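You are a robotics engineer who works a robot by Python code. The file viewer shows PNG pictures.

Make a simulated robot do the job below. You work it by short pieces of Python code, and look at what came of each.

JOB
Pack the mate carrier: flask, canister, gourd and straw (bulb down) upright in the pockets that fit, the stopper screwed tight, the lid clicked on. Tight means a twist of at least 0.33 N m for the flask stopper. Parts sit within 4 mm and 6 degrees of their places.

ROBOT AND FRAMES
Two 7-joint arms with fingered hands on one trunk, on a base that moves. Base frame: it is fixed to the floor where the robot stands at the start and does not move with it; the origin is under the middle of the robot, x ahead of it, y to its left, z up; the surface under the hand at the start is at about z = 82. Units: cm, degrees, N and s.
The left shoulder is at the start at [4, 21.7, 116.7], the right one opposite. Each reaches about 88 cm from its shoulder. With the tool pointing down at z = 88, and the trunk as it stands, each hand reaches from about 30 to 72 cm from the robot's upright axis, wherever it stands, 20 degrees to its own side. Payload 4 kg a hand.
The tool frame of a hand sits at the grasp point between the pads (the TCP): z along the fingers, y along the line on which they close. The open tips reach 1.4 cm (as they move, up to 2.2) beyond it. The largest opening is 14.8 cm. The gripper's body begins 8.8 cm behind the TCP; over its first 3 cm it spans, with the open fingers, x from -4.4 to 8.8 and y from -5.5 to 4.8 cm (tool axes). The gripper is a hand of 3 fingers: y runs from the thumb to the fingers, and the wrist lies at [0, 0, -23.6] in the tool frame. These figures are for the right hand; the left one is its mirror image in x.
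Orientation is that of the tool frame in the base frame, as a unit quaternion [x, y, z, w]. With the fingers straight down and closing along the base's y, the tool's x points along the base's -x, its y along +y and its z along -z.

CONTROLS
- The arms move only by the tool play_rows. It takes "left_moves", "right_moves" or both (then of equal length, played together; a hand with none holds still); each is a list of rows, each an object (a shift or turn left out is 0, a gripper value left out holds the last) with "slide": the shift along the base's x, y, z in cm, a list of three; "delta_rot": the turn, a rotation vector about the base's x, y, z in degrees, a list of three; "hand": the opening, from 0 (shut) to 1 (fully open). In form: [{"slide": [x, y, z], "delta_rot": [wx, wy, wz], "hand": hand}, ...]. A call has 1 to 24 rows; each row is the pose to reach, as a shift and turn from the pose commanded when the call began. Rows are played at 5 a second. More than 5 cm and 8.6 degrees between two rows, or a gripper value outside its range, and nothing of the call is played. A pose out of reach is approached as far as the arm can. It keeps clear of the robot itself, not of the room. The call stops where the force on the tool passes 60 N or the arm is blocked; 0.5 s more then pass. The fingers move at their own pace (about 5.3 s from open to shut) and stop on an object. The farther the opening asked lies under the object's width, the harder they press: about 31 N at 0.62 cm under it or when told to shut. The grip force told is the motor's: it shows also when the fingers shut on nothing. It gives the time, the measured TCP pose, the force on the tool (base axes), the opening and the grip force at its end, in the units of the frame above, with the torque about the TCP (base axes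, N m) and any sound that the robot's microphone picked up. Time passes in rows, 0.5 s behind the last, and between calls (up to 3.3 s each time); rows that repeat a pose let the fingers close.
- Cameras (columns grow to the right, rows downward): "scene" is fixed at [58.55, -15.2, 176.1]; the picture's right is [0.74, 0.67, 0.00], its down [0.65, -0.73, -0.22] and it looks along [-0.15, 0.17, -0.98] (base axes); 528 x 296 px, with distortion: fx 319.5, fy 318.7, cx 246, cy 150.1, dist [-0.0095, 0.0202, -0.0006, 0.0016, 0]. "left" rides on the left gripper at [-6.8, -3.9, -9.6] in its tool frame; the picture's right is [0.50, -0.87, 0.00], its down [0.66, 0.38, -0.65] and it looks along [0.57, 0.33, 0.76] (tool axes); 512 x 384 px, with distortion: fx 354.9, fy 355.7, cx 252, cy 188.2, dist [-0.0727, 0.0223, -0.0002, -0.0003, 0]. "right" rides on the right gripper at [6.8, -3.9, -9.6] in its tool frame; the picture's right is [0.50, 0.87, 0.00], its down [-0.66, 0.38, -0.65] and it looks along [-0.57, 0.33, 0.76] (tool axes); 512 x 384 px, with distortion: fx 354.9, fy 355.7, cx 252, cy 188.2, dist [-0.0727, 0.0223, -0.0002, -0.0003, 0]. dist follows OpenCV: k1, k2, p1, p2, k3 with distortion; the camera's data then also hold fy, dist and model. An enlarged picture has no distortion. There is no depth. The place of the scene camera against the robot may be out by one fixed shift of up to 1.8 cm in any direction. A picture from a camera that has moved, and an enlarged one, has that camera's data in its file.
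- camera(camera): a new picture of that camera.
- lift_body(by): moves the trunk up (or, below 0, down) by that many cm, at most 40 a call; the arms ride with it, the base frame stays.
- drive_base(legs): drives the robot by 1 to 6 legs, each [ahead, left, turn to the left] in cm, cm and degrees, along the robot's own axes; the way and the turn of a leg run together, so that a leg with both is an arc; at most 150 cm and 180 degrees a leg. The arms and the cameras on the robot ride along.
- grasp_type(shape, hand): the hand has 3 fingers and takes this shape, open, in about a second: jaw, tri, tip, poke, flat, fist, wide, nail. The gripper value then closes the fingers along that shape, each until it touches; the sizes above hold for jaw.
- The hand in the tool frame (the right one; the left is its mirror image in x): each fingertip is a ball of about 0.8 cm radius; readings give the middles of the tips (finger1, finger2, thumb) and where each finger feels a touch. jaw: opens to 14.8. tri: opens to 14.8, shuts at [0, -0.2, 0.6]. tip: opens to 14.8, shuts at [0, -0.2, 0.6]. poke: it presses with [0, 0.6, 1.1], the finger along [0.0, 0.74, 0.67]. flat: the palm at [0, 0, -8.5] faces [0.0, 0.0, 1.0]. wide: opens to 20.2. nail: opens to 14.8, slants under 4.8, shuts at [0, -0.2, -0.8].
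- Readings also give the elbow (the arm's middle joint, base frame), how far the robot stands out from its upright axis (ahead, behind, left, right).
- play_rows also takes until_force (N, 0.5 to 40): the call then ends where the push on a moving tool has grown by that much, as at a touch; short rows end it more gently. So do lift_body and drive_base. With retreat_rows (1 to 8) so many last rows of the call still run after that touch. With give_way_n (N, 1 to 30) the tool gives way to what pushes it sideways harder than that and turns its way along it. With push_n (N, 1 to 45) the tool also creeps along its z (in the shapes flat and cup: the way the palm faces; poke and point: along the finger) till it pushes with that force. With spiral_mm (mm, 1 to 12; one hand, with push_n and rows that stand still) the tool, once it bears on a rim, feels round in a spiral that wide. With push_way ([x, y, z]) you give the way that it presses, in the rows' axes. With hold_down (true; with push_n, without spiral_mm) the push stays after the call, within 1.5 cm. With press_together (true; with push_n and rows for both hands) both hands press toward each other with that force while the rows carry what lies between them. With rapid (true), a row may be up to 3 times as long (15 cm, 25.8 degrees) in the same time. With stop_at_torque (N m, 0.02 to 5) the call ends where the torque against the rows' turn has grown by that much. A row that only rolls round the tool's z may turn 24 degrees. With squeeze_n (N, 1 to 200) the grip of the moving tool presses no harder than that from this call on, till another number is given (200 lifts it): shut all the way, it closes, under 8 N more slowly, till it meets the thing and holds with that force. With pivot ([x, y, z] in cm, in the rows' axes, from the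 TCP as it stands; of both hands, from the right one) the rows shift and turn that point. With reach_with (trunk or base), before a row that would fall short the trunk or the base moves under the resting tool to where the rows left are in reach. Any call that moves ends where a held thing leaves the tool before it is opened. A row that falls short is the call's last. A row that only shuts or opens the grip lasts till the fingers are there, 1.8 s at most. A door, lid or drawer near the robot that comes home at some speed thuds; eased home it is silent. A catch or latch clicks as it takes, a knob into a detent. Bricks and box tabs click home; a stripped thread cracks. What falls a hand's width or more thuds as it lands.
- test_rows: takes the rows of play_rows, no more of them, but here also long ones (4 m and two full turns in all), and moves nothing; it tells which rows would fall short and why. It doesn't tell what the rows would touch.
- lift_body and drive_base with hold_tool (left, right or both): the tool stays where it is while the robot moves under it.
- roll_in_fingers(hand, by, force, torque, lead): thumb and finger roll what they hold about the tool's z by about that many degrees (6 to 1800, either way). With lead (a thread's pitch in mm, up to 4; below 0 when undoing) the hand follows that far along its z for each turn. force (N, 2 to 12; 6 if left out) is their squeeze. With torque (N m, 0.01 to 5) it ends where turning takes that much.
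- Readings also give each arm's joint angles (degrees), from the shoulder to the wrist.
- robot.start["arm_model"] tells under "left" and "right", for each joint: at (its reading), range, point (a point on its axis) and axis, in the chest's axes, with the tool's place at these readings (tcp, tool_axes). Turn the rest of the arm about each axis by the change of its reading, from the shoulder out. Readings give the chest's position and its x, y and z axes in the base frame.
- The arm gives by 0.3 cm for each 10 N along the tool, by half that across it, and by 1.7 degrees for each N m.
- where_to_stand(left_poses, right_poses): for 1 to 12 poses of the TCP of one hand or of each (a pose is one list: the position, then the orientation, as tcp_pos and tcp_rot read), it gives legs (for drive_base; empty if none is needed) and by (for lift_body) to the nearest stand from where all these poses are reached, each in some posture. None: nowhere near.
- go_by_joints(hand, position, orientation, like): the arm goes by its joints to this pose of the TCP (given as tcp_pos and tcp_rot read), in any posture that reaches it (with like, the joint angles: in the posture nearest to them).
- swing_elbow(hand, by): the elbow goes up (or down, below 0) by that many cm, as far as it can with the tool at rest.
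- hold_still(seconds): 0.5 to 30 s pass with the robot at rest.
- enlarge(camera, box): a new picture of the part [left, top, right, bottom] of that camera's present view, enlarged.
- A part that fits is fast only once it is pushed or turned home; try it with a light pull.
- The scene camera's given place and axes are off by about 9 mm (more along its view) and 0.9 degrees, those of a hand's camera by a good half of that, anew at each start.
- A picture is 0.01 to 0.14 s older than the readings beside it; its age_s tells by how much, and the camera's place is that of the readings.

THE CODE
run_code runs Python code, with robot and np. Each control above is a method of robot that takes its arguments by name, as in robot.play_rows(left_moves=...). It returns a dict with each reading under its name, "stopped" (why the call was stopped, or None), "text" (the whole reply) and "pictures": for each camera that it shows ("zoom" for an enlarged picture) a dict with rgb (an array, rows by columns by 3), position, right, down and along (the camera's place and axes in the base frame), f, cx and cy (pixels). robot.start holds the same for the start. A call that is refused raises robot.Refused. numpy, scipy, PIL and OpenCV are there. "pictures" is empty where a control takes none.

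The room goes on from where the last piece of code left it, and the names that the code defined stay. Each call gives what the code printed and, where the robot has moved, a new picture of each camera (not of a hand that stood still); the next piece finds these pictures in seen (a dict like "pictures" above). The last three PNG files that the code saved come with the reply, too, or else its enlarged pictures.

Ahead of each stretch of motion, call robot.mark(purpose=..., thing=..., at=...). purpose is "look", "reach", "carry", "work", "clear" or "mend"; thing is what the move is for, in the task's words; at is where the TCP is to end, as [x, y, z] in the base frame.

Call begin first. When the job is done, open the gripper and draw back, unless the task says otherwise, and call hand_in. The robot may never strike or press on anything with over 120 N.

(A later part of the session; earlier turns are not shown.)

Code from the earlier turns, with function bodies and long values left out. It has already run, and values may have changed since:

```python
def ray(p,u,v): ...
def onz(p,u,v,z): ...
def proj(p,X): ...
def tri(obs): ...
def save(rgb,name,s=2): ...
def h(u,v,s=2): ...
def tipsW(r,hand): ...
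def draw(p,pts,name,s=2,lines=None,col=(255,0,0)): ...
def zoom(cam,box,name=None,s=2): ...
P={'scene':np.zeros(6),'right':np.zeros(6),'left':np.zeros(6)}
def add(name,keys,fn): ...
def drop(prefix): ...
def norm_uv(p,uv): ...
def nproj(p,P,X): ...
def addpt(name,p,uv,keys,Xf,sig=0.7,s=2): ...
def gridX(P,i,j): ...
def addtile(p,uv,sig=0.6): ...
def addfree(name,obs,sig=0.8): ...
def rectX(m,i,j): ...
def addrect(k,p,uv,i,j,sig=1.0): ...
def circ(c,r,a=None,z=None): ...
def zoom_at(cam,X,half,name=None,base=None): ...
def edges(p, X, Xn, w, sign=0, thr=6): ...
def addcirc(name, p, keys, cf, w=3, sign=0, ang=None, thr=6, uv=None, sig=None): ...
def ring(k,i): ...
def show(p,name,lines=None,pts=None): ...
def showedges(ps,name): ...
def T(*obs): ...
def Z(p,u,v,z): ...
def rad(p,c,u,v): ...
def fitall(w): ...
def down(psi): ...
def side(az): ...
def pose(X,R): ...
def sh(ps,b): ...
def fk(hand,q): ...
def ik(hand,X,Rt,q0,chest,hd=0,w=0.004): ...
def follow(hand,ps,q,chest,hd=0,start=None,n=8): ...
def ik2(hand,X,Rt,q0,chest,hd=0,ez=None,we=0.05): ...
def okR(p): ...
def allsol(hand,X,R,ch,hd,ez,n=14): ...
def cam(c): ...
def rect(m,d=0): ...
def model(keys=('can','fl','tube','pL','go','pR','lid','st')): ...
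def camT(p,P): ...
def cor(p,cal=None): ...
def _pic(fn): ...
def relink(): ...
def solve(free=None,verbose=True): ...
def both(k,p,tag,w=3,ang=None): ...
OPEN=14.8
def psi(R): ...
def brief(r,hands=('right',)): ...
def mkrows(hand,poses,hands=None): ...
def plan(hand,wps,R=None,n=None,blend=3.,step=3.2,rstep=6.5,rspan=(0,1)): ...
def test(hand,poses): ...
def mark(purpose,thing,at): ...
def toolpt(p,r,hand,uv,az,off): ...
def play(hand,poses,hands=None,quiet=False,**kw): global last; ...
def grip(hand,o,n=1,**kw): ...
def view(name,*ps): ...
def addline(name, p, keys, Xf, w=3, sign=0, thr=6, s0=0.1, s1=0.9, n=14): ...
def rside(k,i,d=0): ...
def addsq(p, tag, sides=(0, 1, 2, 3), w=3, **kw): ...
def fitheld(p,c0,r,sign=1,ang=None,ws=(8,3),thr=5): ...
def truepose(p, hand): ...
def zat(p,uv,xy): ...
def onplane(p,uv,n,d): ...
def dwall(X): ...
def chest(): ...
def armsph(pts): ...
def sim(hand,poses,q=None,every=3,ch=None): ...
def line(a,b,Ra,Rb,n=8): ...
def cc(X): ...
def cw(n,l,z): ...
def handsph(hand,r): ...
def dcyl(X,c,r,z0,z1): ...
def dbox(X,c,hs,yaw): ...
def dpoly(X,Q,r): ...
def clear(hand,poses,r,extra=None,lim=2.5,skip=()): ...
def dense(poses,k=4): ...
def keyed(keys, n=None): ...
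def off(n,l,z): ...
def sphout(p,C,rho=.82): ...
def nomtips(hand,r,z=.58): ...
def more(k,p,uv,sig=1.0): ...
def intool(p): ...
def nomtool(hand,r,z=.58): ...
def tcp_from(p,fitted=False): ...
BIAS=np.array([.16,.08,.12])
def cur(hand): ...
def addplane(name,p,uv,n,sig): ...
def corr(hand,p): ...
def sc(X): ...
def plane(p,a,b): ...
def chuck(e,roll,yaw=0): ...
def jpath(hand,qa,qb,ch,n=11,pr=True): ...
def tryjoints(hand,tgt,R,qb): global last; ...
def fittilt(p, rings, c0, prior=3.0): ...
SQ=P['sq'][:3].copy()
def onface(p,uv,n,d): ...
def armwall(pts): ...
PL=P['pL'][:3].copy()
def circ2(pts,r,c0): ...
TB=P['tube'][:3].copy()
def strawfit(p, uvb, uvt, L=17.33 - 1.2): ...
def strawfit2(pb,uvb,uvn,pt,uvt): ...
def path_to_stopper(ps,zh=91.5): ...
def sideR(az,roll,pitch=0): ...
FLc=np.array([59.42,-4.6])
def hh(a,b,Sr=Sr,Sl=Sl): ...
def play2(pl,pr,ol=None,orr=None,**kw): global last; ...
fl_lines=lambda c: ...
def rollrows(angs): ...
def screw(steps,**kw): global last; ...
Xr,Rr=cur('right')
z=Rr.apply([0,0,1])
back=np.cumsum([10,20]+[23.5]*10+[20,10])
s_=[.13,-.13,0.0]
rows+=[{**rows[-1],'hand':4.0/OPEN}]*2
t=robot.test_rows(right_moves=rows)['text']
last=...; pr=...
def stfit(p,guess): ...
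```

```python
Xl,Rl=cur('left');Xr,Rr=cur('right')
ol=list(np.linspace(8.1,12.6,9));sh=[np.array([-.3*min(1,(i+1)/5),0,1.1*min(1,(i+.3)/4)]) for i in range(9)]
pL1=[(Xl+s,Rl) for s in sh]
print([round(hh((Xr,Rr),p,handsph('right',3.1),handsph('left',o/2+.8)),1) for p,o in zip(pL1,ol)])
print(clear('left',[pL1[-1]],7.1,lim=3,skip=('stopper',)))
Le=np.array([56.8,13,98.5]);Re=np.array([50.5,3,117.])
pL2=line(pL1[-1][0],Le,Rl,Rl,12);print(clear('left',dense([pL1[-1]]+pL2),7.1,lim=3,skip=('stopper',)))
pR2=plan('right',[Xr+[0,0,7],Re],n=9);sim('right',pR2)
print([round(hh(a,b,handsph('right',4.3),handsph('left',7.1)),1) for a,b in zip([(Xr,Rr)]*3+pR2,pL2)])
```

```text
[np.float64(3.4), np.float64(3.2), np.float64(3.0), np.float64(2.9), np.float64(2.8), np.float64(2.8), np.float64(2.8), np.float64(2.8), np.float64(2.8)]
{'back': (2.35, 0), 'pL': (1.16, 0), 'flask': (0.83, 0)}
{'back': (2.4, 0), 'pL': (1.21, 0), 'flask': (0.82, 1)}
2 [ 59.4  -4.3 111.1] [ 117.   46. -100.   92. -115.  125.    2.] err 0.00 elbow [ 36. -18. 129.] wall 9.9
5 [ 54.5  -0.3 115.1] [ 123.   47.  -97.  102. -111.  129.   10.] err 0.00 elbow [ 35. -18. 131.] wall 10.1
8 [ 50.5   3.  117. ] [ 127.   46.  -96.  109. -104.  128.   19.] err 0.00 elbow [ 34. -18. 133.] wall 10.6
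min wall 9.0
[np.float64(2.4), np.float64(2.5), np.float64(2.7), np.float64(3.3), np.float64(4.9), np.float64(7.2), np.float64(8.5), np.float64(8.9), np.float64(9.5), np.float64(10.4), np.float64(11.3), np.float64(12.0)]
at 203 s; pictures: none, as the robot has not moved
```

```python
mark('clear','flask',Le-BIAS)
play('left',pL1,ol)
if not last['stopped'] and 'left_touch' not in last:
    Xr,Rr=cur('right')
    pL2=plan('left',[Le],n=12);pR2=[(Xr,Rr)]*3+plan('right',[Xr+[0,0,7],Re],n=9)
    mark('clear','stopper',Re-BIAS)
    play2(pL2,pR2,OPEN,9.0)
    ps=zoom_at('scene',[57,-14,95],11,'s44');pl1=cam('left');save(pl1['rgb'],'l44')
```

```text
t 205.6 stopped: None
left pos [57.18, -4.08, 96.52] psi -1.6 z [-0.03, -1.0, 0.004] F [0.8, -0.2, 1.0] T [0.01, 0.01, -0.01] open 12.33 grip 0.0
   tips [[-6.13, 3.44, 0.58], [6.18, 3.46, 0.65], [0.01, -7.12, 0.61]] q [52.4, 1.9, -73.1, 81.8, -71.7, 15.8, -92.9] elbow [50.24, 46.65, 95.38]
   left_mean force : [-0.05, -0.05, 0.04]
   right_mean force : [0.05, 0.02, 0.21]
   right_touch : [[2.51, 1.29, 0.51], [-1.91, 1.51, 0.48], [0.07, -2.34, 0.51]]
   left joints allow a turn about the tool's z of : [80.0, -360.0]
   chest [14.86, 31.39, 116.81]
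   meas-target [-0.12  0.07 -0.02] meas-cmd [-0.46  0.07  0.1 ]
t 208.6 stopped: None
left pos [56.7, 12.81, 98.36] psi -1.6 z [-0.031, -1.0, 0.007] F [-0.2, 0.1, 0.1] T [-0.02, -0.01, 0.01] open 14.76 grip 0.0
   tips [[-7.15, 4.11, 0.66], [7.17, 4.15, 0.58], [-0.05, -8.16, 0.66]] q [49.9, 28.2, -70.4, 108.1, -70.4, 17.1, -88.7] elbow [49.43, 63.49, 96.2]
right pos [50.54, 2.94, 117.01] psi 80.9 z [-0.002, -0.01, -1.0] F [-1.1, 0.4, 0.7] T [-0.02, 0.01, -0.02] open 8.97 grip 0.1
   tips [[4.67, 2.6, 0.56], [-4.55, 2.62, 0.61], [-0.04, -5.36, 0.62]] q [125.0, 46.8, -91.4, 109.4, -107.6, 132.1, 18.7] elbow [33.83, -17.61, 132.39]
   left joints allow a turn about the tool's z of : [80.0, -360.0]
   right joints allow a turn about the tool's z of : [170.0, -190.0]
   chest [14.68, 31.47, 116.85]
meas-target [ 0.06 -0.11 -0.02] [0.2  0.02 0.13]
at 209 s; pictures: scene, right, left, s44.png, l44.png
```

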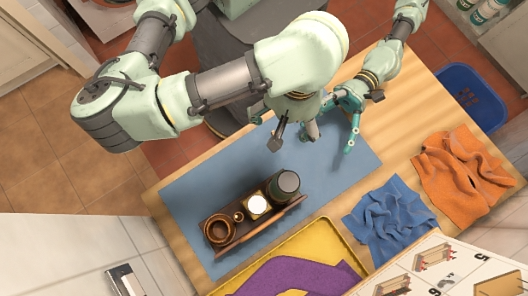

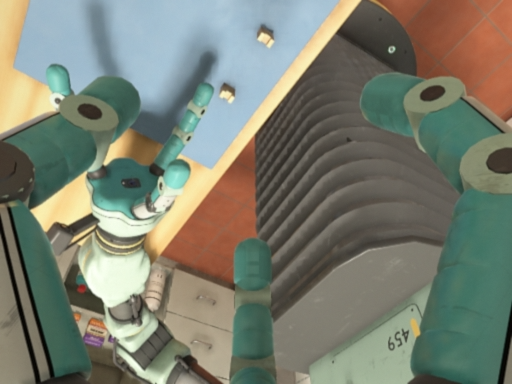

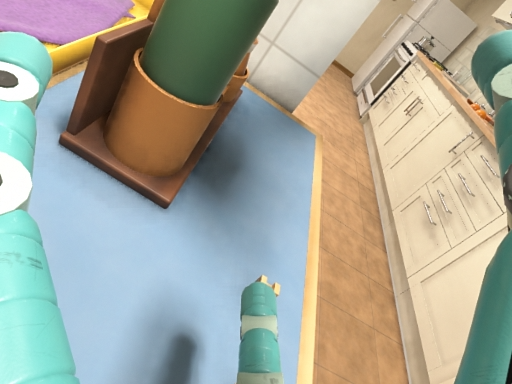

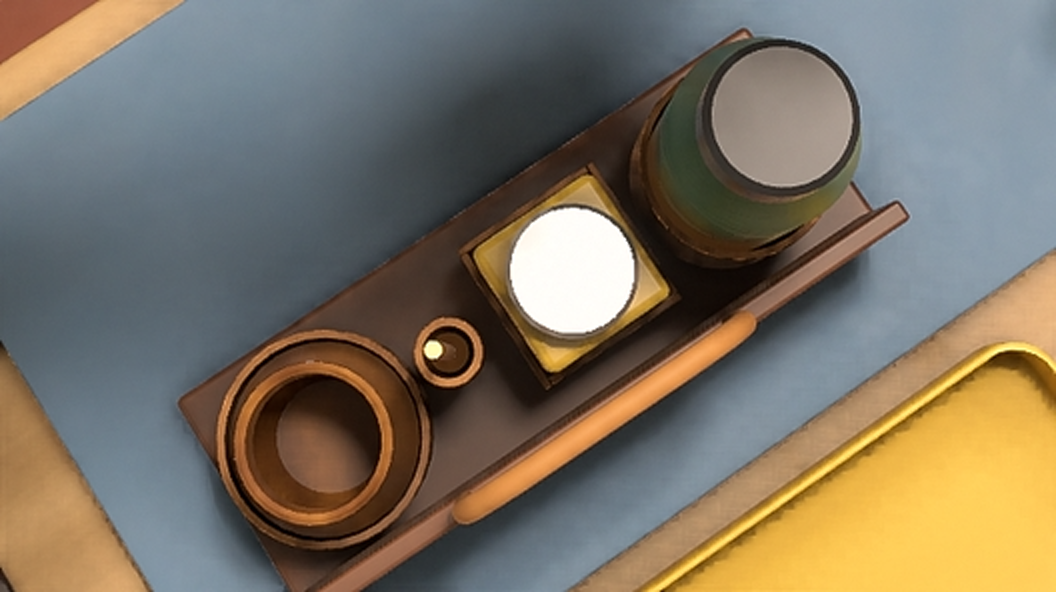

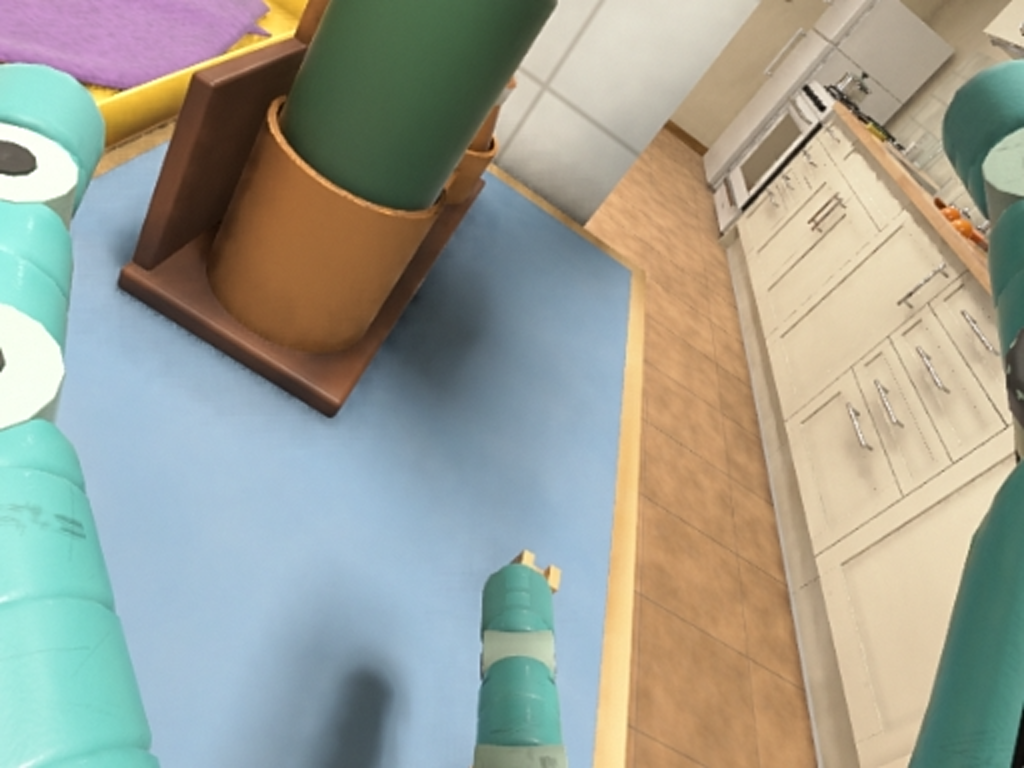

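```python
for nm,uv,z,ref in (('stopper',(781,116),106.1,PL),('lid',(572,270),95.3,SQ),('straw top',(433,349),101.6,TB),('tube',(449,352),92.84,TB),('gourd',(315,444),92.7,P['pR'][:3])):
    X_=np.array(Z(ps,*uv,z));print(nm,X_,'off',(X_-ref)[:2])
show(ps,'s44m',[rect(P['sq']),circ(PL,3.83),circ(TB,1.3),circ(P['pR'],4.23)])
show(pl1,'l44m',[circ(PL,3.83),circ([PL[0],PL[1],84.4],3.83),circ([PL[0],PL[1],96],3.38),circ([PL[0],PL[1],101.1],3.38)])
pf2=zoom_at('scene',[PL[0],PL[1],100],5,'s44f')
```

```text
stopper [ 59.39  -4.45 106.1 ] off [-0.08  0.2 ]
lid [ 57.55 -12.23  95.3 ] off [ 0.02 -0.06]
straw top [ 55.88 -17.68 101.6 ] off [-0.23 -0.08]
tube [ 56.12 -17.56  92.84] off [0.01 0.04]
gourd [ 54.66 -23.48  92.7 ] off [0.09 0.03]
at 209 s; pictures: s44m.png, l44m.png, s44f.png
```

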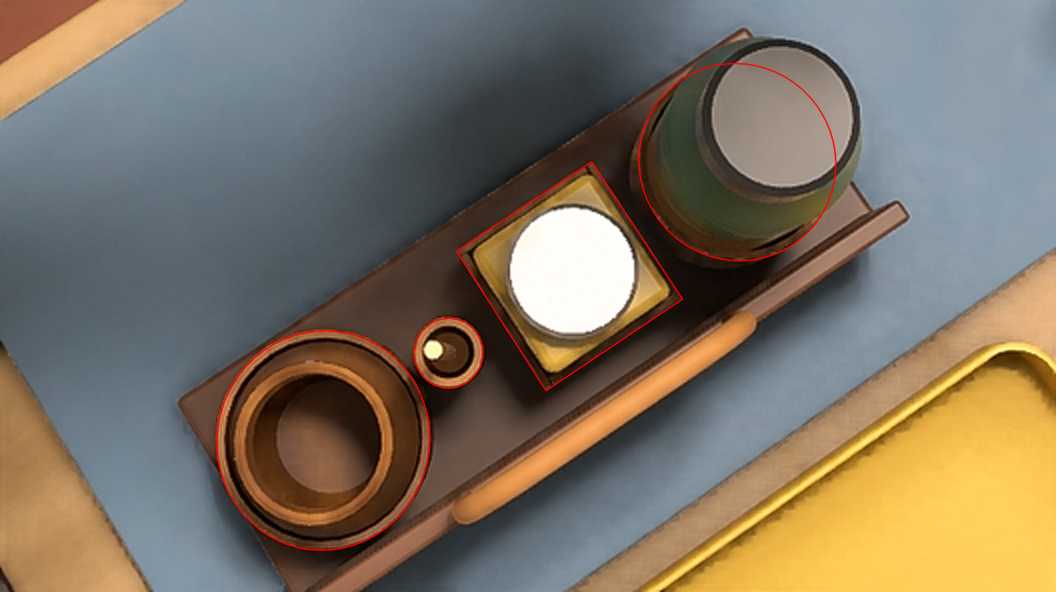

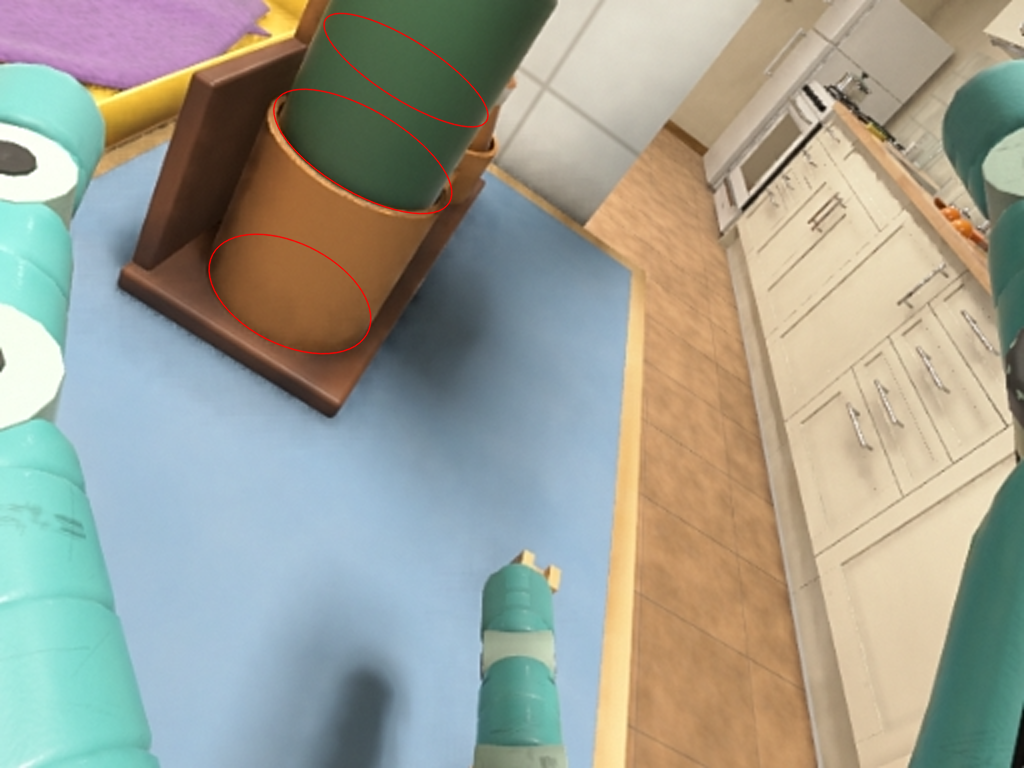

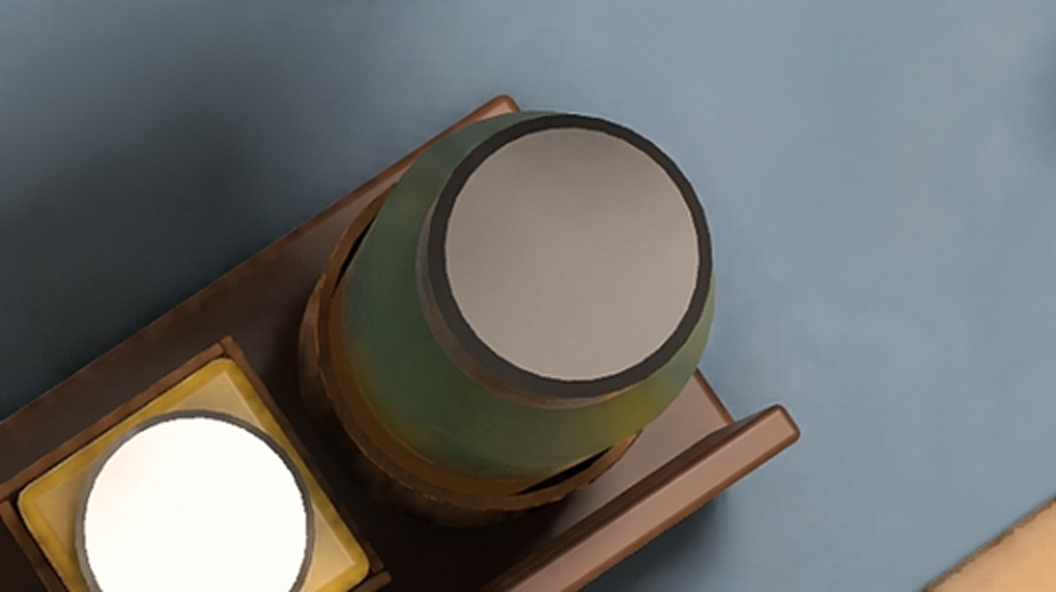

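Request:
hand_in()

```text
Handed in.
```

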